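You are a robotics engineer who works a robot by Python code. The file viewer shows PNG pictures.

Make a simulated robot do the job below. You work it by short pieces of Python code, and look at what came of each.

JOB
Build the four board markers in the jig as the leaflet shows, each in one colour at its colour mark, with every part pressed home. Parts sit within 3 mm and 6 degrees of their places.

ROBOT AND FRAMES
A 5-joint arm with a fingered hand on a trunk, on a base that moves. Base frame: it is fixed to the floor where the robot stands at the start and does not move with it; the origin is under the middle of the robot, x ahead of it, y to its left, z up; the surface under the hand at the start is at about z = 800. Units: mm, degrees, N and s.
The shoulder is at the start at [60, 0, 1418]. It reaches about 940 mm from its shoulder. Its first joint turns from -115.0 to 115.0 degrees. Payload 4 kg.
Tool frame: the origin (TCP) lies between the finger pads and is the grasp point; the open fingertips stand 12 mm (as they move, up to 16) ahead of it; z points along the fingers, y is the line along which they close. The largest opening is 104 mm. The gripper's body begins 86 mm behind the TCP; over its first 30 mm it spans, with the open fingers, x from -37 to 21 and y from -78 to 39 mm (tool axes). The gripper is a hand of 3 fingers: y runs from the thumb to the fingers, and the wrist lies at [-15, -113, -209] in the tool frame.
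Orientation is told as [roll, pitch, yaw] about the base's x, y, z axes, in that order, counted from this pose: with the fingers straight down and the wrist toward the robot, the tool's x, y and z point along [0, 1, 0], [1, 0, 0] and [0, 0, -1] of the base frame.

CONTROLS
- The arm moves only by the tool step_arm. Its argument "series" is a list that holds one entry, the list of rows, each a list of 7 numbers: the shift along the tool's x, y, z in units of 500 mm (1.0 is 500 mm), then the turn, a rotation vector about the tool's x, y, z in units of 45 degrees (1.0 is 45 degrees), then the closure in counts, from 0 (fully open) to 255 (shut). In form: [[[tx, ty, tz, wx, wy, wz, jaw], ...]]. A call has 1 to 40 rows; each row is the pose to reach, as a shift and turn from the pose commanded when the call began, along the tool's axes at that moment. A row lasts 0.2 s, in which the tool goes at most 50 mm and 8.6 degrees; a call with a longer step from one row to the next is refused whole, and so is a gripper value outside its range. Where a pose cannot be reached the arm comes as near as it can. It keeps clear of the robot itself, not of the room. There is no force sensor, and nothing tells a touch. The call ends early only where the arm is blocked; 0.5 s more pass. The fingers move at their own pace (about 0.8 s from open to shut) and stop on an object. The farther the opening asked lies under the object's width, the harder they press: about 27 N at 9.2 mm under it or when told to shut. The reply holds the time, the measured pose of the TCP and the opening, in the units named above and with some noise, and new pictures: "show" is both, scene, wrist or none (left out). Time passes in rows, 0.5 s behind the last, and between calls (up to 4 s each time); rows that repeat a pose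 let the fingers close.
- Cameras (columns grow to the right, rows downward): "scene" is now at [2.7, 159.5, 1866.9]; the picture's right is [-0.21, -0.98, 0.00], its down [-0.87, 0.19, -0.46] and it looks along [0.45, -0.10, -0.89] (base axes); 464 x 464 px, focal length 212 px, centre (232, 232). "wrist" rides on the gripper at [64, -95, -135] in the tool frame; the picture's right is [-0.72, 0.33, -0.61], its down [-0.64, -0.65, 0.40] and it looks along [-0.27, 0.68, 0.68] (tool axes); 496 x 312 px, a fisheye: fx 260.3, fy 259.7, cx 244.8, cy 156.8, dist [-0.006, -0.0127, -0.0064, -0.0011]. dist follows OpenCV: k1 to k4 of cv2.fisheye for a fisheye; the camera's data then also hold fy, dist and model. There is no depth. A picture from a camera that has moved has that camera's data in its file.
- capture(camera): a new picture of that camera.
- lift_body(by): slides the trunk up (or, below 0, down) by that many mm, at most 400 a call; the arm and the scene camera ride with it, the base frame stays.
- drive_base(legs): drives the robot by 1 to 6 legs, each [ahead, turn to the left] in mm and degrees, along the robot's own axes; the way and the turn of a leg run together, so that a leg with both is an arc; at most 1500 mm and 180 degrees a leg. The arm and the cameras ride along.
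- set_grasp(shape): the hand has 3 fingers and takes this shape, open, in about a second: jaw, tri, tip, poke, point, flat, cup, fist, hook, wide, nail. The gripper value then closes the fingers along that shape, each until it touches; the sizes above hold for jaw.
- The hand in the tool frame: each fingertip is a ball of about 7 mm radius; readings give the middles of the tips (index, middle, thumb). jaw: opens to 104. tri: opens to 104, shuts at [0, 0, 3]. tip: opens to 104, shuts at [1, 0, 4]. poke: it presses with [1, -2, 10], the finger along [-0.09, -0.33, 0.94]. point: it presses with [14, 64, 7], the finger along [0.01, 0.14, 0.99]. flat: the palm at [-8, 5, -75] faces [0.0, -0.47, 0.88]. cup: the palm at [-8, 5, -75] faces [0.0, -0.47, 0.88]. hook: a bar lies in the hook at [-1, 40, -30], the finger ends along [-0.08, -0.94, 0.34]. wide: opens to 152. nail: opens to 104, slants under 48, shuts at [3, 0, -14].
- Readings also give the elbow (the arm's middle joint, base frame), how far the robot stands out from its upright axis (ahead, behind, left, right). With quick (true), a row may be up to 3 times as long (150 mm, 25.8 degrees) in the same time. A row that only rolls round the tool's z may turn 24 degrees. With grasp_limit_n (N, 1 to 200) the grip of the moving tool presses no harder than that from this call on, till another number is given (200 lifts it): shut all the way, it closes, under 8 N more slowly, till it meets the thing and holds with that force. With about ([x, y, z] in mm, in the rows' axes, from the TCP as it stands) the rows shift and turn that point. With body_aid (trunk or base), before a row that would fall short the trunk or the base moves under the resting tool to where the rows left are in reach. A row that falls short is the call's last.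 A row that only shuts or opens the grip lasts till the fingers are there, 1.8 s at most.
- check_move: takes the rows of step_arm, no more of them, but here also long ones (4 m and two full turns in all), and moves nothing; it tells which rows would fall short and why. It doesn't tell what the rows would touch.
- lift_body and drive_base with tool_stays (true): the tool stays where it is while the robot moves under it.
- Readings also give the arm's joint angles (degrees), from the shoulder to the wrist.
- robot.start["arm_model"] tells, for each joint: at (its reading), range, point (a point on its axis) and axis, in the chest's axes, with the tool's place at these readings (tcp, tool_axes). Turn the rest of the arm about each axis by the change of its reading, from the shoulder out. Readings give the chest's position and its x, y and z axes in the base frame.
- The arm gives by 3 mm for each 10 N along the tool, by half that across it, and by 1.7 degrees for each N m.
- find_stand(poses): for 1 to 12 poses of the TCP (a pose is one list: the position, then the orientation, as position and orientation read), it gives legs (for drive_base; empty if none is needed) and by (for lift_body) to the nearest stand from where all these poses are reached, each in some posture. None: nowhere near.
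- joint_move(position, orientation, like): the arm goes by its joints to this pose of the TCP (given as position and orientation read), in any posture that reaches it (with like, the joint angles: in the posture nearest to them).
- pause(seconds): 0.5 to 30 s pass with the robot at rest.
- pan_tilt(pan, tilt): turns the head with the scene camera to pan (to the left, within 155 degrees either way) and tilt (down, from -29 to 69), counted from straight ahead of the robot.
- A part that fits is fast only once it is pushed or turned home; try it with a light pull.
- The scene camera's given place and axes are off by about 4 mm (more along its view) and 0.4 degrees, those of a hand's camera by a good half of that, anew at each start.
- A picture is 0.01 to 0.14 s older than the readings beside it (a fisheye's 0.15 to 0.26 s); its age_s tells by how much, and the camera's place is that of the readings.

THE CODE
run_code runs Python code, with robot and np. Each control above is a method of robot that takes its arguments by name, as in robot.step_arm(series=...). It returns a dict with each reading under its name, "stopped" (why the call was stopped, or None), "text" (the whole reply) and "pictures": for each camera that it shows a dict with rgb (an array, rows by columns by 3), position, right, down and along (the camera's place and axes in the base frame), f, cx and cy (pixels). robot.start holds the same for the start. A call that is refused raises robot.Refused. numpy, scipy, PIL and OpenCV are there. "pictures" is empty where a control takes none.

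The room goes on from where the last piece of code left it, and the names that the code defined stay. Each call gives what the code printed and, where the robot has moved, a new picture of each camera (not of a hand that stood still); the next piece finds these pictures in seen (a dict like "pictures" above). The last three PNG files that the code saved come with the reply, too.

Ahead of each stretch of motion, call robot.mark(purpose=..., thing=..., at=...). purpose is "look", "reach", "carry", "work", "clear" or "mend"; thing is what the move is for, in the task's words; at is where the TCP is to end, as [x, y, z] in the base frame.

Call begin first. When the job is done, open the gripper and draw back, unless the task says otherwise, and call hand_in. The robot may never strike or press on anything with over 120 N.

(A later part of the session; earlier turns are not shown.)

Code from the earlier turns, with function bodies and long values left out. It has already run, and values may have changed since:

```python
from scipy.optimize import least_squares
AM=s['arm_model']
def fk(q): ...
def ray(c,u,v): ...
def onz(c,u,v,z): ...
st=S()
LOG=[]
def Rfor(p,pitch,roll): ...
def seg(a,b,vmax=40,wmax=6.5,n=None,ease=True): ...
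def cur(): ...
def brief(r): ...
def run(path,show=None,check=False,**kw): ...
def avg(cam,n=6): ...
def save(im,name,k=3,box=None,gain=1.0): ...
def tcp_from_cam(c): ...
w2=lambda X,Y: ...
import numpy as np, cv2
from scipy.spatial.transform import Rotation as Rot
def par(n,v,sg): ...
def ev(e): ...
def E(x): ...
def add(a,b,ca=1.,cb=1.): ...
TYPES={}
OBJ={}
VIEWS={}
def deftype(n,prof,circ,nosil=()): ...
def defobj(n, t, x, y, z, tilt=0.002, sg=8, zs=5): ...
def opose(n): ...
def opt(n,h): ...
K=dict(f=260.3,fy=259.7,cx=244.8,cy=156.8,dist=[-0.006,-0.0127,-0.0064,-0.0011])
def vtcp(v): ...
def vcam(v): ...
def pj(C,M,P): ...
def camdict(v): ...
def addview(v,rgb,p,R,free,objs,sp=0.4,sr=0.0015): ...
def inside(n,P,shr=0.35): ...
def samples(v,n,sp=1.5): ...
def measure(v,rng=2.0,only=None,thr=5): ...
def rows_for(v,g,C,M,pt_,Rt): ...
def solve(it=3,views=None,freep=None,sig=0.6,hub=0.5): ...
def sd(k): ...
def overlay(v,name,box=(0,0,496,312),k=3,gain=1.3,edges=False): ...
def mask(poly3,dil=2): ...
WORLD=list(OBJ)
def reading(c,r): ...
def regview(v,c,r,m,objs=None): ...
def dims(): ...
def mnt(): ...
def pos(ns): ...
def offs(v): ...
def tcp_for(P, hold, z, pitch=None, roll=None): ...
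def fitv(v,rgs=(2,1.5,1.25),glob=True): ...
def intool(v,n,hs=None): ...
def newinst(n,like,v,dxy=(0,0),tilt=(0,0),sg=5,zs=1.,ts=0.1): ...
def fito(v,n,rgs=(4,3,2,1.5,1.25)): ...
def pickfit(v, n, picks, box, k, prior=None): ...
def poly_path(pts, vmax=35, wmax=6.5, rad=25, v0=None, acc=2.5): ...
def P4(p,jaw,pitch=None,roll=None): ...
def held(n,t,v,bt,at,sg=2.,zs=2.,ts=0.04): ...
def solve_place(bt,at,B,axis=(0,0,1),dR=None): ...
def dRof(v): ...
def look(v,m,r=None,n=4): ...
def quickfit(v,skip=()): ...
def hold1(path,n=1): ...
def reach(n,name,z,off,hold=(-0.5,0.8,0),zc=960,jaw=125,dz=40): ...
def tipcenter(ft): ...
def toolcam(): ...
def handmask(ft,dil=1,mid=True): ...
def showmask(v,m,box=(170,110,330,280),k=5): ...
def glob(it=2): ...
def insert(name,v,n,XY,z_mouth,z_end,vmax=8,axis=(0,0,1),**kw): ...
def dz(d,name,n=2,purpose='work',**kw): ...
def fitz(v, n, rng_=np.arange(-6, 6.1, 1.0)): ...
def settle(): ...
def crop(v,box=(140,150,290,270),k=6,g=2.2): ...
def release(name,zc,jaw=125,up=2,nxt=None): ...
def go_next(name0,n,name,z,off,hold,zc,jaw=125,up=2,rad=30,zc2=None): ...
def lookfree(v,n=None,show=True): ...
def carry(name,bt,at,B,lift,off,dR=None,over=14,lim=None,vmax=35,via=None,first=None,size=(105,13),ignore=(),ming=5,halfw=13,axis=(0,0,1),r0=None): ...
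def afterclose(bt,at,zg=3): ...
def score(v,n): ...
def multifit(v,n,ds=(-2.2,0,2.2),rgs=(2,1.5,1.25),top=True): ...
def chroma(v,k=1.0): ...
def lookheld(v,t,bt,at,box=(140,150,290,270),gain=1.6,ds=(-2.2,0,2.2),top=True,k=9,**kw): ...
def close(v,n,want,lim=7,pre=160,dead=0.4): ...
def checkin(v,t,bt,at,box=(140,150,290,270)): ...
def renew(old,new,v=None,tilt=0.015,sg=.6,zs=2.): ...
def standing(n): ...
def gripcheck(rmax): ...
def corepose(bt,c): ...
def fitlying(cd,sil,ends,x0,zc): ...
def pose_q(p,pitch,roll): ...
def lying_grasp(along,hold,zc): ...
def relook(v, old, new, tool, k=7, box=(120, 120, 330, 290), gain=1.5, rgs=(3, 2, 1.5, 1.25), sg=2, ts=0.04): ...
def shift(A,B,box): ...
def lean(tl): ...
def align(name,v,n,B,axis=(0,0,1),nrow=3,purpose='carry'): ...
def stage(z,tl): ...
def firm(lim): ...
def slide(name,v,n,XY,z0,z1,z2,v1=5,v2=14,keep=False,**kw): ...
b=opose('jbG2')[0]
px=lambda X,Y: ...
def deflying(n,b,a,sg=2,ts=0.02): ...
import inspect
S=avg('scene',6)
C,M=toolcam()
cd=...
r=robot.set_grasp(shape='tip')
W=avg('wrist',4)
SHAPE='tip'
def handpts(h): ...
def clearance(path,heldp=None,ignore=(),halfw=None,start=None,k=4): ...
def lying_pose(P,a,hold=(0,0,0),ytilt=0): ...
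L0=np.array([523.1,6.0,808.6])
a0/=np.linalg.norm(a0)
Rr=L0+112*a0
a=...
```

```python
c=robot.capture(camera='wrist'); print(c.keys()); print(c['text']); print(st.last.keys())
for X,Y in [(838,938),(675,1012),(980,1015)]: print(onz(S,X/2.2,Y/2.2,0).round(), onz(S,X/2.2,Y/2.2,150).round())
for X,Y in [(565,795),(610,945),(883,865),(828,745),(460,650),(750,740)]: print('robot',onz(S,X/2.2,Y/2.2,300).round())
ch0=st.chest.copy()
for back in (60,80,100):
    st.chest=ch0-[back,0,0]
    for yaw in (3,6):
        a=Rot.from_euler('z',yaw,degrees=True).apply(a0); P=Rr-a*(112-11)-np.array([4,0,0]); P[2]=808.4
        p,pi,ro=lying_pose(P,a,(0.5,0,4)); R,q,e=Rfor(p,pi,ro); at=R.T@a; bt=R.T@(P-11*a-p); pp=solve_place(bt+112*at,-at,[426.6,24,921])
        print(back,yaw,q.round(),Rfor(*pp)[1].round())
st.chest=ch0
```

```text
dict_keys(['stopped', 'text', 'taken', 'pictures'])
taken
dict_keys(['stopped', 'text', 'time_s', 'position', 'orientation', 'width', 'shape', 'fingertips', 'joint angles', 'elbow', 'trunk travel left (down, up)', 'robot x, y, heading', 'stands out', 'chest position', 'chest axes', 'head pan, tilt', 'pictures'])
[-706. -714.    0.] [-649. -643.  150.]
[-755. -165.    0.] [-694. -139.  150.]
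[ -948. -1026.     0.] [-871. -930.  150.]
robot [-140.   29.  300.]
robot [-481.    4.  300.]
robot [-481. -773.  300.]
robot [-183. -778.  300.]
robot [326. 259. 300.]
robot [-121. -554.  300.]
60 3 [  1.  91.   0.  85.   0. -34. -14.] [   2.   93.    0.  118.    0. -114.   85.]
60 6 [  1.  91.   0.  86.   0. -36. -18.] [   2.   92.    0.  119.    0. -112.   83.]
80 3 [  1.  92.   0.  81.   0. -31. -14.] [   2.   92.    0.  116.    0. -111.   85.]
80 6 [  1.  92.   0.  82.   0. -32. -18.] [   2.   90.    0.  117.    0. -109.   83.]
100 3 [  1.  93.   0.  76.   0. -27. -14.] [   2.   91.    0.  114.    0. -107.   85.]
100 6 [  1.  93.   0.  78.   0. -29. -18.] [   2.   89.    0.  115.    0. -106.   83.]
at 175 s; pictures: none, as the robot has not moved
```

```python
before=[r for c_,r in LOG[-1:]]+[st.last]
robot.mark(purpose='mend',thing='red ink core',at=(st.p-[90,0,0]).tolist())
r=robot.drive_base(legs=[[-90,0]]); print(r['text']); rd=r
ws=[robot.capture(camera='wrist')['pictures']['wrist'] for _ in range(3)]
print([tcp_from_cam(w)[0].round(2) for w in ws]); print(st.p, st.pitch, st.roll, Rfor(st.p,st.pitch,st.roll)[1].round(2))
```

```text
time_s: 175.8
position: [338.9, 27.6, 1025.6]
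orientation: [-0.2, -1.6, 2.3]
width: 98.4
shape: tip
fingertips: [[0.0, 59.4, 1.7], [-9.1, -4.4, -47.5], [-0.1, -60.2, 1.1]]
joint angles: [-2.1, 54.3, 0.0, 139.6, 0.0, -52.7, -0.4]
elbow: [266.9, 6.5, 1586.9]
trunk travel left (down, up): [-931.0, 59.0]
robot x, y, heading: [-91.1, -3.6, -0.4]
stands out: [496.0, 286.0, 326.0, 326.0]
chest position: [-85.3, 0.2, 1417.7]
chest axes: [[1.0, -0.0016, -0.0014], [0.0016, 1.0, -0.0001], [0.0014, 0.0001, 1.0]]
head pan, tilt: [-12.2, 62.6]
[array([ 340.06,   28.37, 1026.49]), array([ 340.06,   28.37, 1026.49]), array([ 340.06,   28.37, 1026.49])]
[ 426.96080832   27.40048421 1025.35581597] 141.38592286530346 -0.7203449108296008 [ -1.83  54.44   0.   139.63   0.   -52.68  -0.72]
at 176 s; pictures: scene, wrist
```

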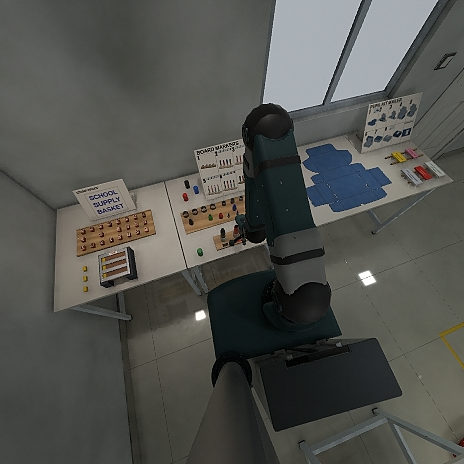

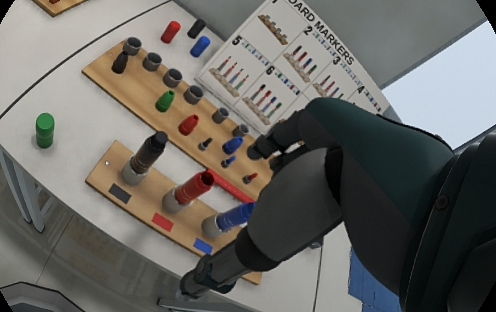

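```python
def handmask_tip(ft,dil=1):
    return handmask(ft,dil)
r=settle(); print(r['chest position'],r['chest axes'],r['robot x, y, heading'])
m=handmask(st.last['fingertips'],2); m[200:,170:330]=np.where(np.add.outer(np.arange(200,312)*1.0,np.arange(170,330)*1.0)>455,0,m[200:,170:330])
look('v56',m)
for i in range(3): par(f'v56.t{i}',0,3.); par(f'v56.r{i}',0,0.005)
print(reading(*VIEWS['v56']['raw'])[:3])
fitv('v56',(3,2,1.5,1.25),glob=False); overlay('v56','a.png')
p,R=vtcp('v56'); print(p, 'prev',vtcp('v55')[0], np.degrees(Rot.from_matrix(R@vtcp('v55')[1].T).as_rotvec()).round(2), 'v55 offs',offs('v55'))
print(np.mean([r_['chest position'] for c_,r_ in LOG[-40:]],0), st.chest)
```

```text
settled 176.3 [339.1, 28.3, 1026.8] [-0.2, -1.7, 2.3] 98.4 [[0.0, 59.4, 1.7], [-9.1, -4.4, -47.5], [-0.1, -60.2, 1.1]]
[-88.7, 0.3, 1418.7] [[1.0, -0.0014, -0.0003], [0.0014, 1.0, -0.0001], [0.0003, 0.0001, 1.0]] [-91.1, -3.6, -0.4]
(array([ 339.68697753,   30.03812247, 1025.3621319 ]), array([ 339.1,   28.3, 1026.8]), array([ 338.62611216,   28.4481122 , 1027.46411298]))
{'v56': 0.23}
v56 dpose [-0.95, -0.88, 0.84] [-0.03  0.   -0.04] offs [-88.78   0.65   2.02]
[ 338.18456844   28.04700199 1027.37870952] prev [ 427.59154455   28.76639054 1026.92963787] [ 0.01 -0.01 -0.09] v55 offs [0.63073623 1.36590634 1.57382189]
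[1.2500000e-02 2.8750000e-01 1.4182025e+03] [5.0000e-01 1.2000e+00 1.4174e+03]
at 176 s; pictures: scene, wrist, a.png
```

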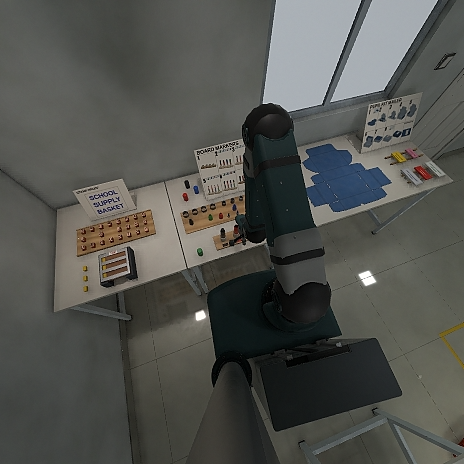

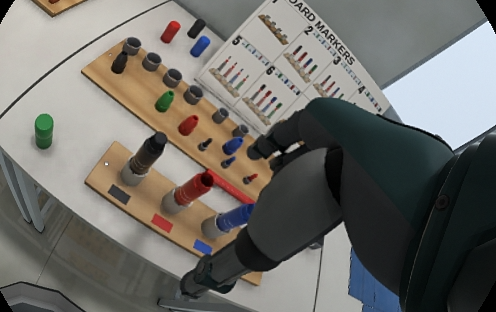

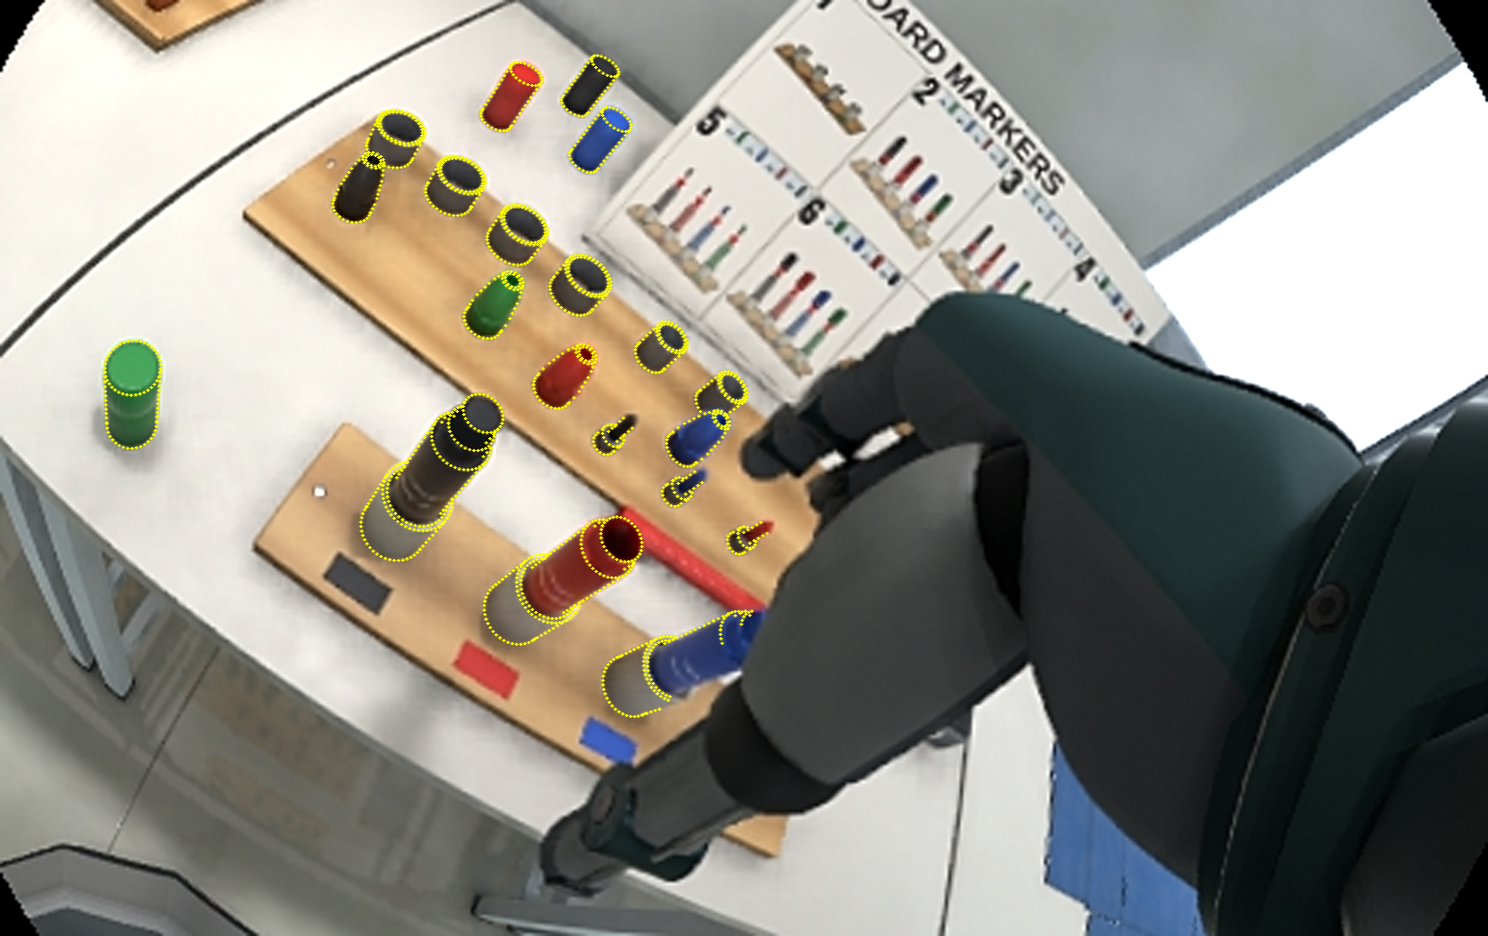

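```python
d=np.array([-89.3,-0.3,0]); st.chest=st.chest+d; st.p=st.p+d
VIEWS['v56']['raw'][0]['cmd']=cur()
P=L0+12*a0; P[2]=826.5
p,pi,ro=lying_pose(P,a0,(0.5,0,4)); OFF=np.array([0.7,0.6,1.3]); tgt=p-OFF; print(tgt,pi,ro)
pts=[cur(),(np.r_[tgt[:2]+[4,0],965],pi,ro,195),(tgt,pi,ro,195)]
path=poly_path(pts,vmax=40,rad=70,acc=4); g=clearance(path); print(len(path))
if g>5:
    robot.mark(purpose='mend',thing='red ink core',at=tgt.tolist()); run(path); settle()
    look('v57',handmask(st.last['fingertips'])); VIEWS['v57']['objs'].append('rL'); quickfit('v57',['rL']); overlay('v57','a.png'); save(VIEWS['v57']['rgb'],'b.png',8,(130,130,300,260),1.5)
```

```text
[523.86836639  -6.55426671 829.23080384] 142.51376142000194 -10.732407493065567
gaps [('nB', 7.2, 'hand1', [524.0, -7.0, 829.0]), ('hnB', 11.8, 'hand0', [524.0, -7.0, 829.0]), ('jcK', 17.8, 'hand16', [524.0, -7.0, 829.0]), ('jcB3', 22.2, 'hand14', [524.0, -7.0, 829.0])]
12
{'time_s': 179.0, 'position': [523.9, -6.1, 829.5], 'orientation': [-6.3, 0.0, 6.7], 'width': 24.5, 'joint angles': [1.4, 89.8, 0.0, 79.9, 0.0, -27.2, -10.4], 'chest position': [-89.0, 0.3, 1418.7], 'stopped': None}
  err [0.  0.5 0.3] [ 0.2  0.  -0.2]
settled 179.5 [523.7, -6.1, 829.7] [-6.3, -0.1, 6.7] 24.6 [[1.1, 19.4, 3.9], [-9.1, -4.4, -47.5], [-0.3, -20.1, 2.9]]
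{'v57': 0.21}
v57 dpose [-0.44, 0.12, -0.06] [-0.07  0.06 -0.02] offs [-0.09  1.62  1.02]
at 180 s; pictures: scene, wrist, a.png, b.png
```

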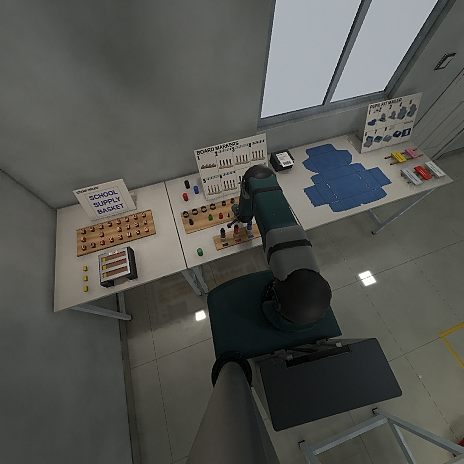

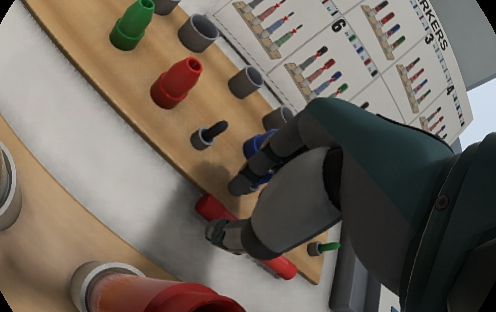

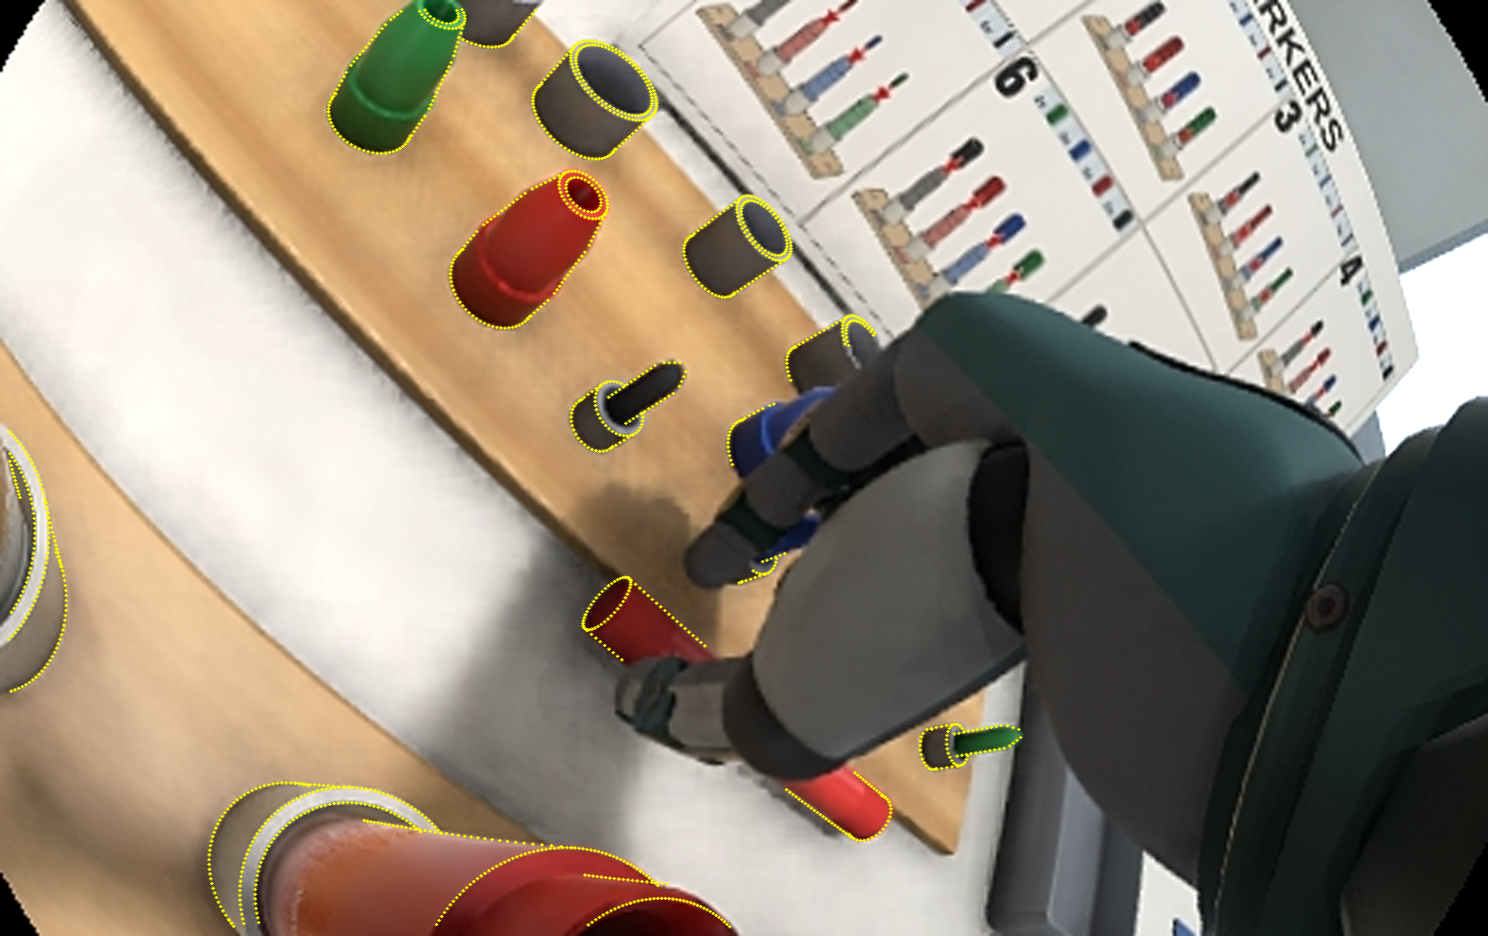

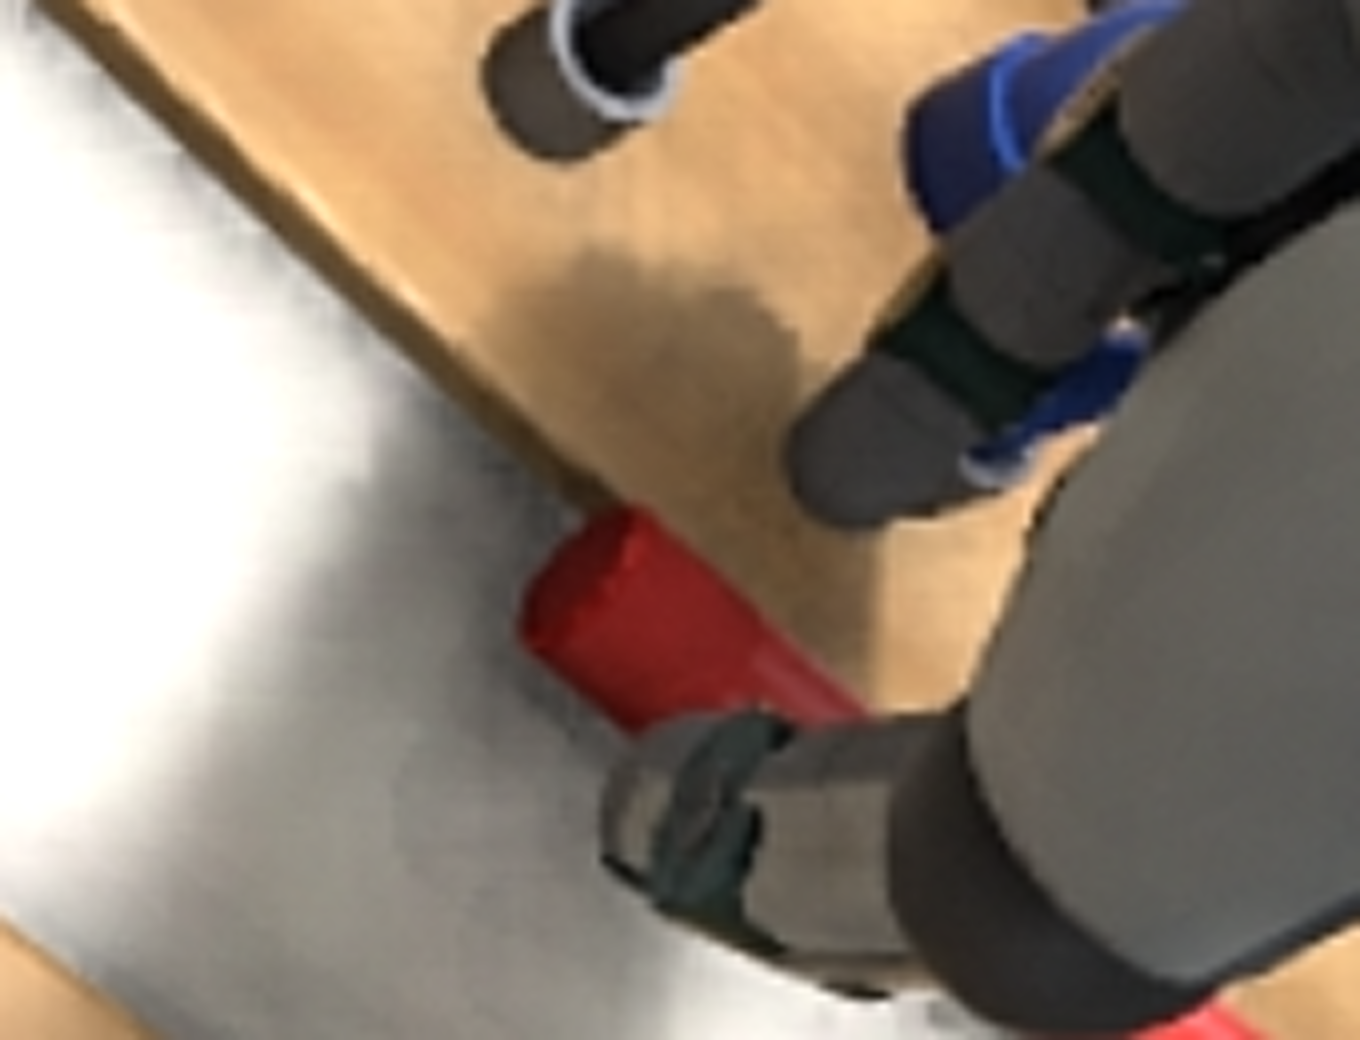

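```python
off=offs('v57'); n0=np.array([0.993,0.122,0])
PA=L0+12*a0; PA[2]=816.6
pA,piA,roA=lying_pose(PA,a0,(0.4,-0.3,3.9))
PB=PA-19.5*n0+5*a0
a1=Rot.from_euler('z',3,degrees=True).apply(a0)
pB_,piB,roB=lying_pose(PB,a1,(0.4,-0.3,3.9))
A=(pA-off,piA,roA,205); A2=(pA-off,piA,roA,220); B=(pB_-off,piB,roB,220)
path=seg(cur(),A,n=2)+[A2]+seg(A2,B,n=6)
print(A,B); g=clearance(path)
low=(pB_-off-[0,0,8],piB,roB,205); clearance([low],start=low)
if g>4:
    robot.mark(purpose='mend',thing='red ink core',at=B[0].tolist()); run(path,grasp_limit_n=5); settle()
    look('v58',handmask(st.last['fingertips'])); quickfit('v58'); overlay('v58','a.png')
```

```text
(array([524.94359293,  -7.45119702, 819.50460212]), np.float64(142.51518757846284), np.float64(-10.716824102594886), 205) (array([506.15250856, -14.59210755, 819.49798623]), np.float64(142.0226731120517), np.float64(-15.14906563719219), 220)
gaps [('jcB3', 4.6, 'hand14', [506.0, -15.0, 819.0]), ('nB', 7.0, 'hand1', [525.0, -7.0, 820.0]), ('jbB3', 9.5, 'hand14', [506.0, -15.0, 819.0]), ('hnB', 10.4, 'hand1', [525.0, -7.0, 820.0])]
gaps [('jcB3', 1.4, 'hand14', [506.0, -15.0, 811.0]), ('jbB3', 4.3, 'hand14', [506.0, -15.0, 811.0]), ('jbR', 9.6, 'hand14', [506.0, -15.0, 811.0]), ('nB', 16.0, 'hand2', [506.0, -15.0, 811.0])]
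{'time_s': 182.5, 'position': [509.4, -12.3, 825.4], 'orientation': [-9.0, -0.4, 9.6], 'width': 15.8, 'joint angles': [1.8, 90.3, 0.0, 82.4, 0.0, -31.0, -14.6], 'chest position': [-89.8, 0.5, 1418.6], 'stopped': None}
  err [3.2 2.3 5.9] [ 0.3 -0.4 -0.2]
settled 183.0 [509.8, -12.3, 825.5] [-9.0, -0.5, 9.6] 15.5 [[-0.2, 15.0, 4.5], [-8.3, -3.7, -47.2], [0.1, -16.1, 2.9]]
{'v58': 0.29}
v58 dpose [-0.39, 0.06, -0.64] [ 0.07  0.21 -0.02] offs [2.75 3.52 4.82]
at 183 s; pictures: scene, wrist, a.png
```

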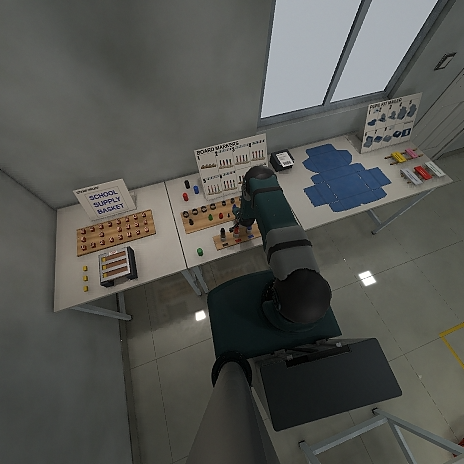

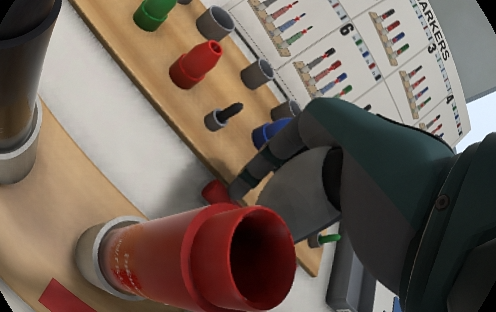

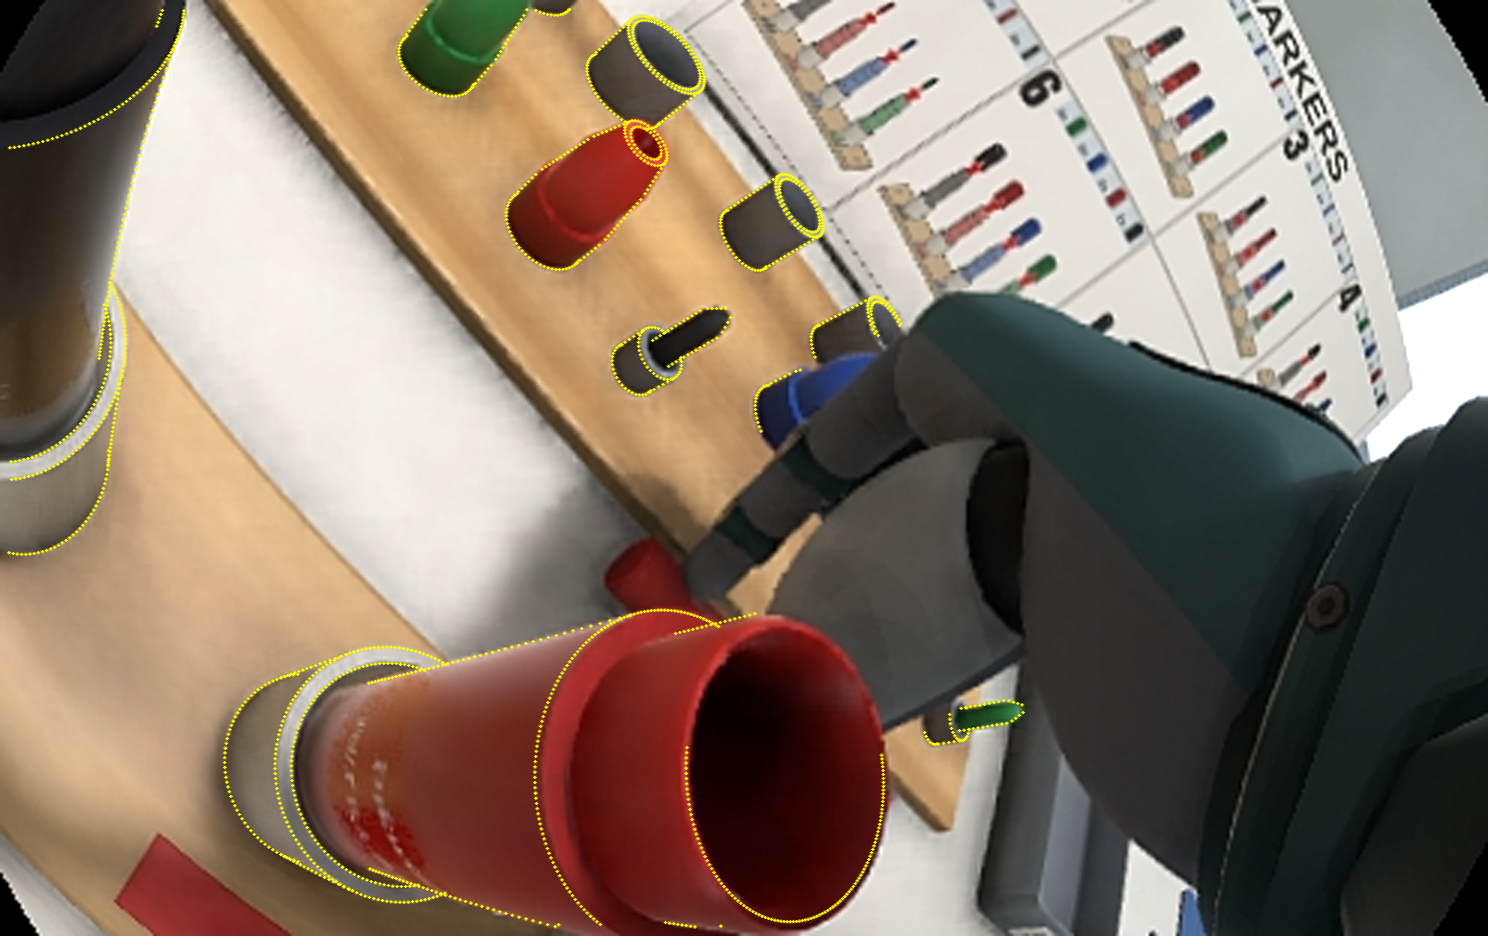

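```python
save(VIEWS['v58']['rgb'],'b.png',12,(180,150,280,230),1.8)
S=avg('scene',8); save(S['rgb'],'c.png',12,(205,190,295,265),1.5)
cd=camdict('v58'); p,R=vtcp('v58'); print(p, [ (p+R@np.array(f)).round(1) for f in st.last['fingertips']])
for (c_,r_) in LOG[-3:]: print(Rfor(*c_[:3])[1].round(2), r_['joint angles'], r_['fingertips'], r_['width'])
```

```text
[508.90321312 -11.07665952 824.32067577] [array([523.9,  -9.4, 820. ]), array([505.2, -12.7, 872.2]), array([493.1, -14.1, 821.4])]
[ -1.51  54.2    0.   125.39   0.   -38.2   -0.72] [-2.1, 54.3, 0.0, 139.6, 0.0, -52.7, -0.4] [[6.3, 2.9, 3.9], [-11.3, 1.3, 3.4], [0.4, -5.4, 2.1]] 0.2
[  1.61  89.82   0.    79.97   0.   -27.28 -10.73] [1.4, 89.8, 0.0, 79.9, 0.0, -27.2, -10.4] [[1.1, 19.4, 3.9], [-9.1, -4.4, -47.5], [-0.3, -20.1, 2.9]] 24.5
[  2.22  90.77   0.    82.06   0.   -30.8  -15.15] [1.8, 90.3, 0.0, 82.4, 0.0, -31.0, -14.6] [[0.3, 17.1, 5.2], [-8.3, -3.7, -47.2], [0.1, -16.1, 2.9]] 15.8
at 183 s; pictures: b.png, c.png
```

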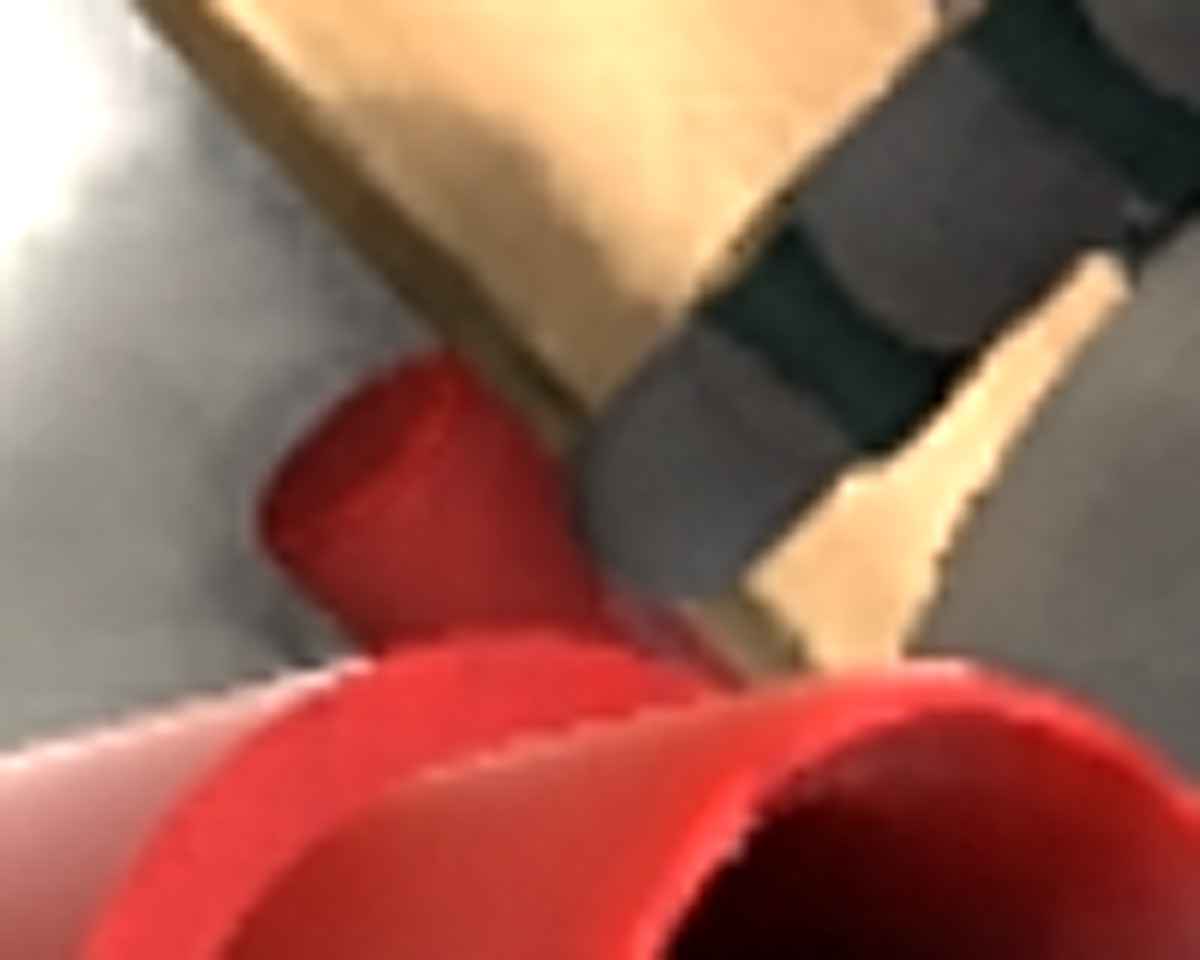

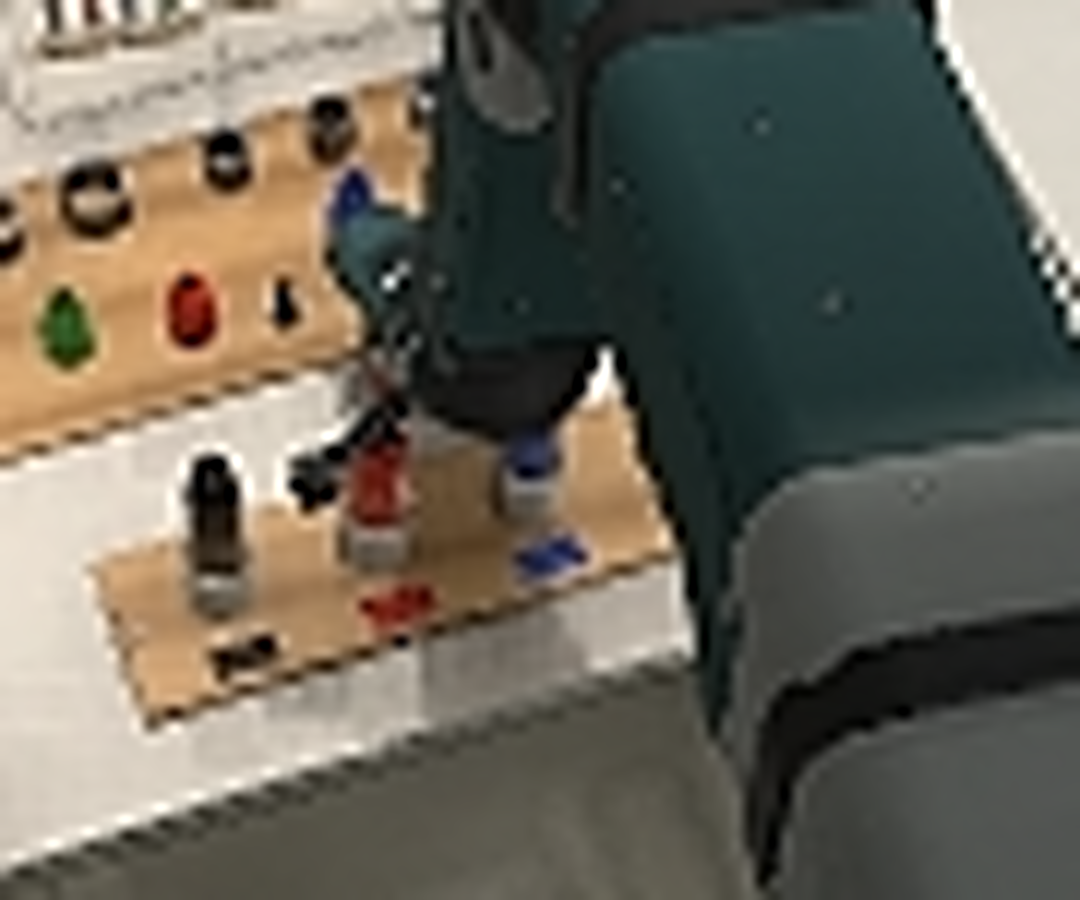

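```python
px=lambda X,Y:(180+X/12,150+Y/12)
sil=[px(490,380),px(540,450),px(700,635),px(740,680),px(300,590),px(360,650)]
ends=[(px(335,415),-1)]
x=fitlying(cd,sil,ends,[522,-50,np.radians(-80)],808.6); a=np.array([np.cos(x[2]),np.sin(x[2]),0]); b=np.r_[x[:2],808.6]-56*a; print(x,b,a)
deflying('rL2',b,a); VIEWS['v58']['objs'].append('rL2'); fito('v58','rL2',(2,1.5,1.25)); overlay('v58','a.png',(180,150,280,230),12,1.8)
b,a,_,_=opose('rL2'); F=p+R@np.array(st.last['fingertips'][0]); d=F-b; print(b,a,'index along',d@a,'radial',d-a*(d@a),np.linalg.norm(d-a*(d@a)))
```

```text
[ 0.45 -0.01  0.02  0.06  0.36  0.11 -0.  ]
[520.76982385 -52.37487632  -1.49503524] [516.53126023   3.46448774 808.6       ] [ 0.07568864 -0.9971315   0.        ]
rL2 [516.6   3.8 808.6] [  4.4 -57.1] 0.22 0.12
[516.56384957   3.79464793 808.55246075] [ 7.61006355e-02 -9.97100142e-01 -4.23745273e-07] index along 13.72213322963344 radial [ 6.25154544  0.47712533 11.43014607] 13.03678289230397
at 183 s; pictures: a.png
```

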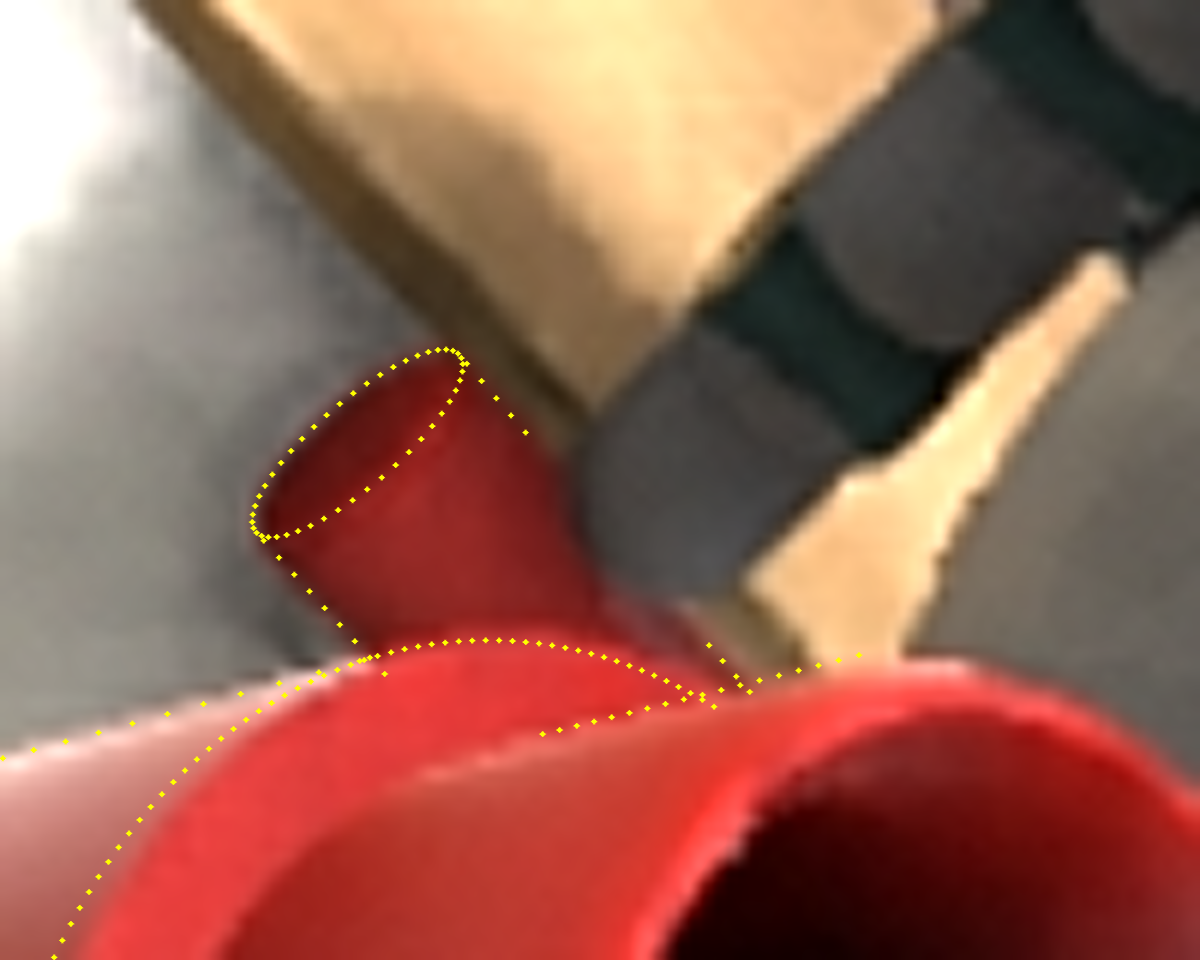

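```python
b,a,_,_=opose('rL2'); off=np.array([0.6,1.2,1.0])
P=b+15*a; P[2]=825.5
p,pi,ro=lying_pose(P,a,(0.4,-0.3,3.9)); T=(p-off,pi,ro,195)
U=(st.p+[1.5,1,9.5],st.pitch,st.roll,220)
path=seg(cur(),U,n=2)+seg(U,T,n=3); clearance(path)
robot.mark(purpose='mend',thing='red ink core',at=T[0].tolist()); run(path); settle()
look('v59',handmask(st.last['fingertips'])); quickfit('v59'); deflying('rL3',b,a); VIEWS['v59']['objs'].append('rL3'); overlay('v59','a.png',(170,150,310,290),8,1.6)
```

```text
gaps [('jcB3', 6.2, 'hand14', [507.0, -14.0, 822.0]), ('nB', 7.9, 'hand1', [517.0, -12.0, 828.0]), ('jbB3', 11.4, 'hand14', [507.0, -14.0, 822.0]), ('hnB', 15.1, 'hand0', [517.0, -12.0, 828.0])]
{'time_s': 184.6, 'position': [519.2, -11.7, 830.1], 'orientation': [-4.9, -0.1, 4.4], 'width': 26.4, 'joint angles': [2.2, 89.6, 0.0, 81.1, 0.0, -28.1, -8.2], 'chest position': [-88.6, 1.2, 1417.3], 'stopped': None}
  err [1.8 0.7 1.7] [ 0.1 -0.1  0.2]
settled 185.1 [519.3, -11.4, 830.5] [-4.9, -0.2, 4.4] 26.4 [[0.0, 18.8, 2.3], [-8.3, -3.7, -47.2], [0.0, -19.2, 2.4]]
{'v59': 0.23}
v59 dpose [-0.14, -0.66, 0.47] [-0.1   0.01 -0.11] offs [1.28 1.85 1.9 ]
at 185 s; pictures: scene, wrist, a.png
```

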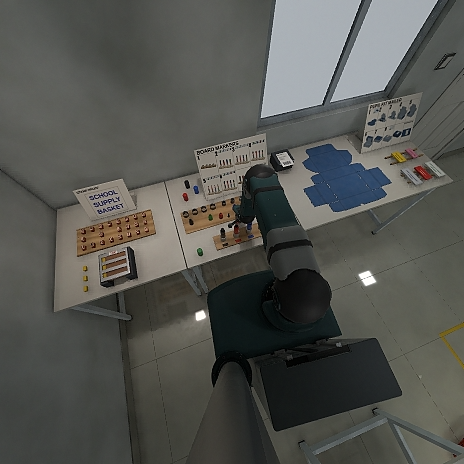

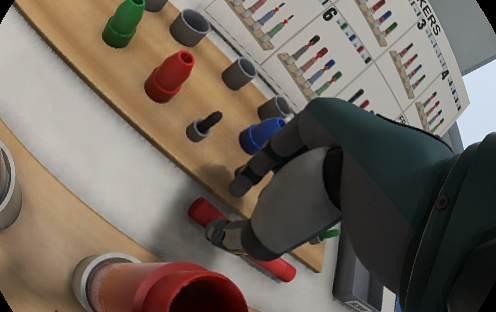

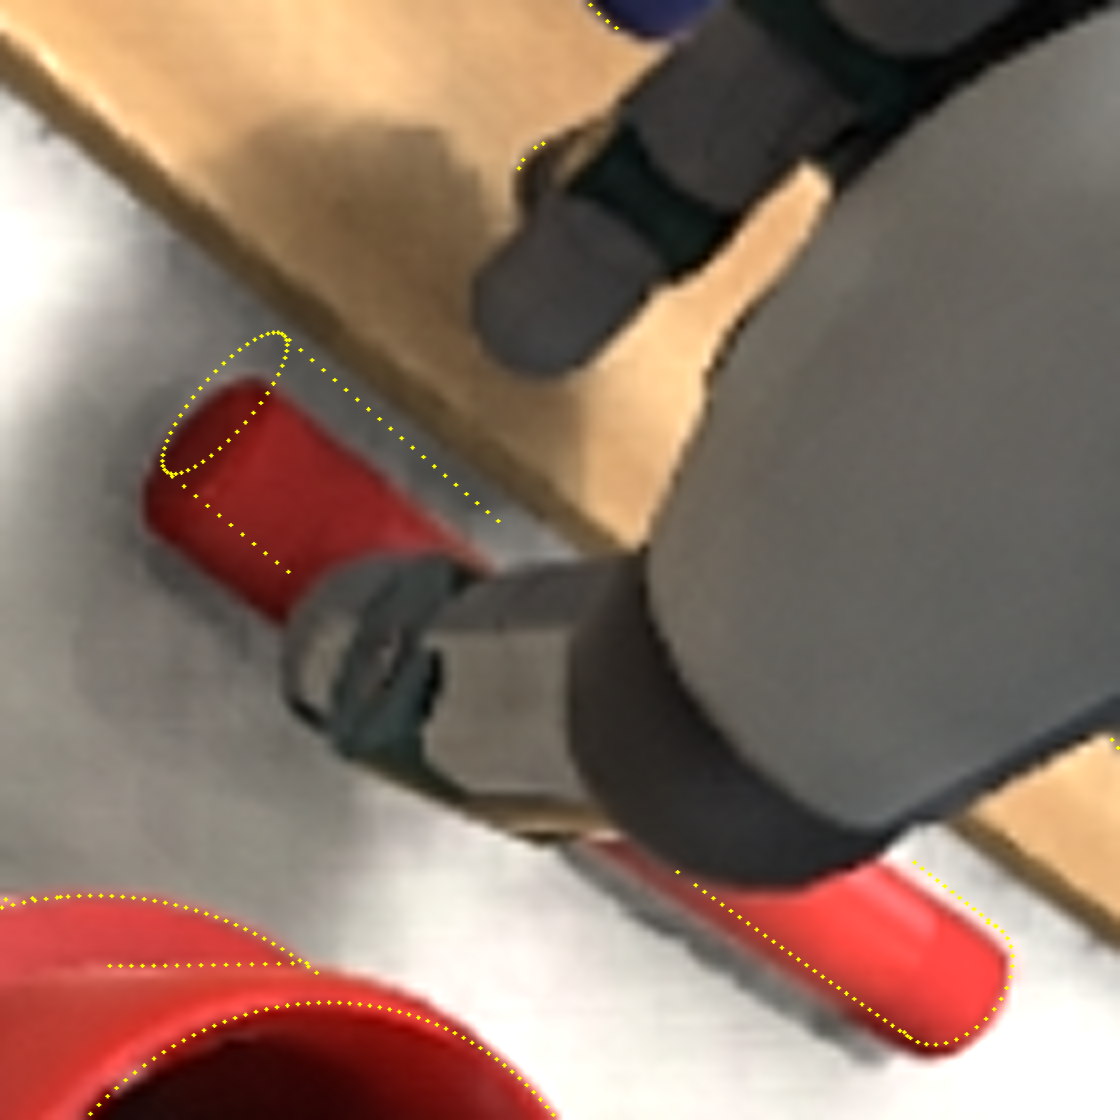

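```python
cd=camdict('v59'); px=lambda X,Y:(170+X/8,150+Y/8)
sil=[px(290,398),px(400,490),px(480,555),px(900,878),px(980,935),px(180,550),px(260,610),px(700,912),px(880,1035)]
ends=[(px(190,420),-1),(px(990,1025),1)]
x=fitlying(cd,sil,ends,[517,-52,np.radians(-84)],808.6); a=np.array([np.cos(x[2]),np.sin(x[2]),0]); b=np.r_[x[:2],808.6]-56*a; print(x,b,a)
deflying('rL3',b,a); fito('v59','rL3',(2,1.5,1.25)); overlay('v59','a.png',(170,150,310,290),8,1.6)
b,a,_,_=opose('rL3'); print(b,a,'gap at 15',(L0-(b+15*a))@n0)
for X,Y in [(100,103),(400,370),(560,500)]: print(onz(cd,*px(X,Y),808.2).round(1), (onz(cd,*px(X,Y),808.2)-(b+15*a))@n0)
W=avg('wrist',2); print(np.abs(W['rgb']-VIEWS['v59']['rgb'])[190:230,180:215].mean())
```

```text
[ 0.29  0.1   0.01 -0.35 -0.29  0.29  0.24 -0.6  -0.11  0.12  0.2 ]
[517.29962769 -52.73169986  -1.46565024] [511.42229052   2.95902565 808.6       ] [ 0.10495245 -0.99447724  0.        ]
rL3 [511.3   3.1 808.6] [  6.3 -57. ] 0.14 0.11
[511.25218949   3.13685956 808.55246075] [ 1.09426060e-01 -9.93994938e-01 -1.17686106e-06] gap at 15 12.30328854813067
[530.3  30.  808.2] 22.394891782733072
[533.8  -9.3 808.2] 21.021193852301263
[536.4 -31.8 808.2] 20.941304307250856
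1.4788690476190476
at 185 s; pictures: a.png
```

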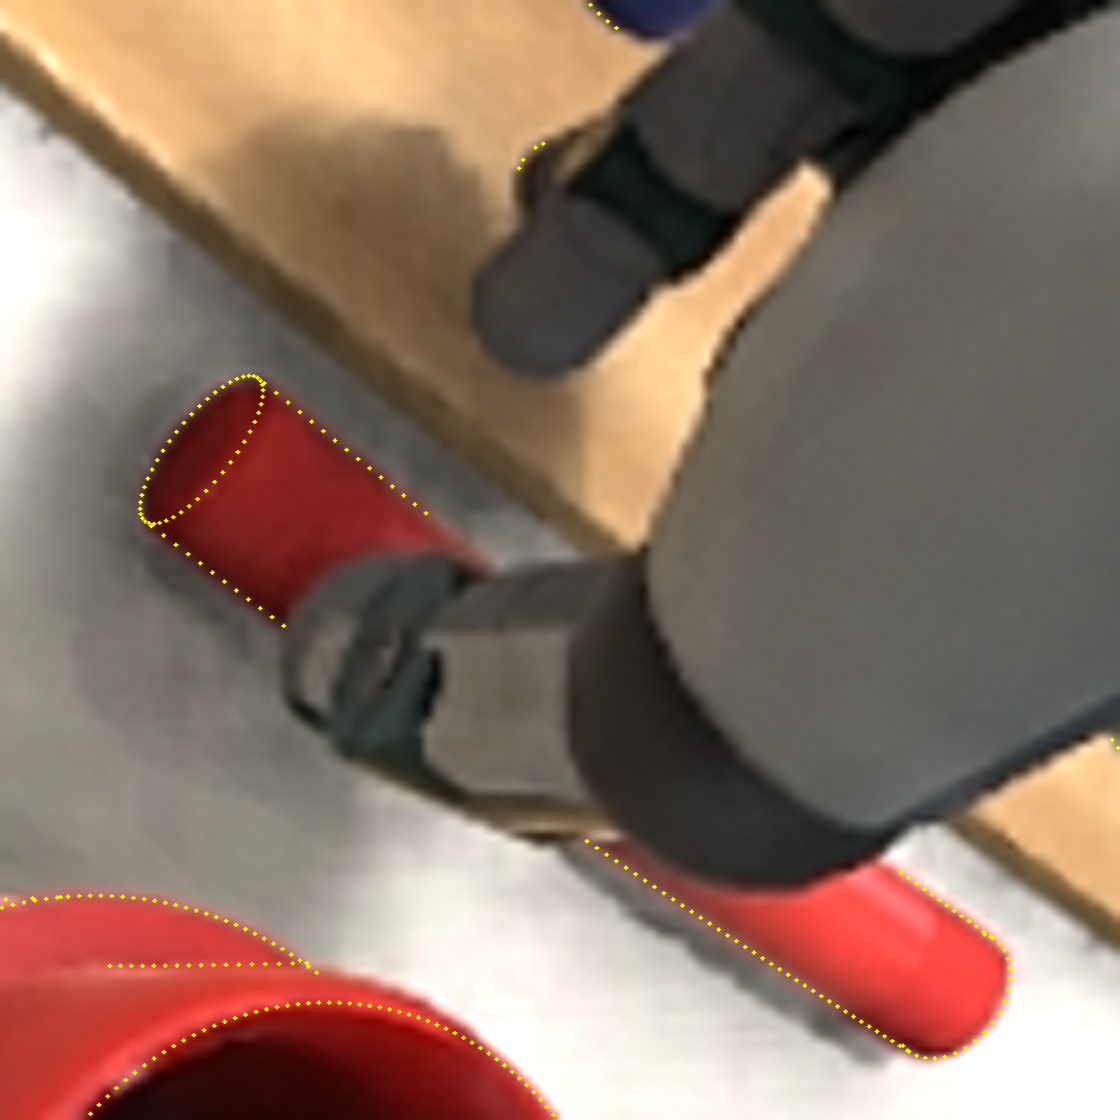

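```python
nn=np.cross([0,0,1.],a); print(nn)
P=b+14.5*a-4.2*nn; P[2]=808.4; off=np.array([0.7,1.6,1.3])
p,pi,ro=lying_pose(P,a,(0.2,-0.3,3.1)); T=(p-off,pi,ro,204); U=(T[0]+[0,0,15],pi,ro,204)
path=seg(cur(),U,n=2)+seg(U,T,n=5); g=clearance(path)
if g>3:
    robot.mark(purpose='mend',thing='red ink core',at=T[0].tolist()); run(path); settle()
    look('v60',handmask(st.last['fingertips'])); quickfit('v60'); deflying('rL4',b-2*nn,a); VIEWS['v60']['objs'].append('rL4'); overlay('v60','a.png',(170,140,270,230),12,1.8)
```

```text
[ 0.99399494  0.10942606 -0.        ]
gaps [('jcB3', 1.3, 'hand14', [508.0, -13.0, 810.0]), ('jbB3', 3.8, 'hand14', [508.0, -13.0, 810.0]), ('nB', 11.0, 'hand1', [515.0, -13.0, 828.0]), ('jbR', 11.1, 'hand16', [508.0, -13.0, 810.0])]
at 185 s; pictures: none, as the robot has not moved
```

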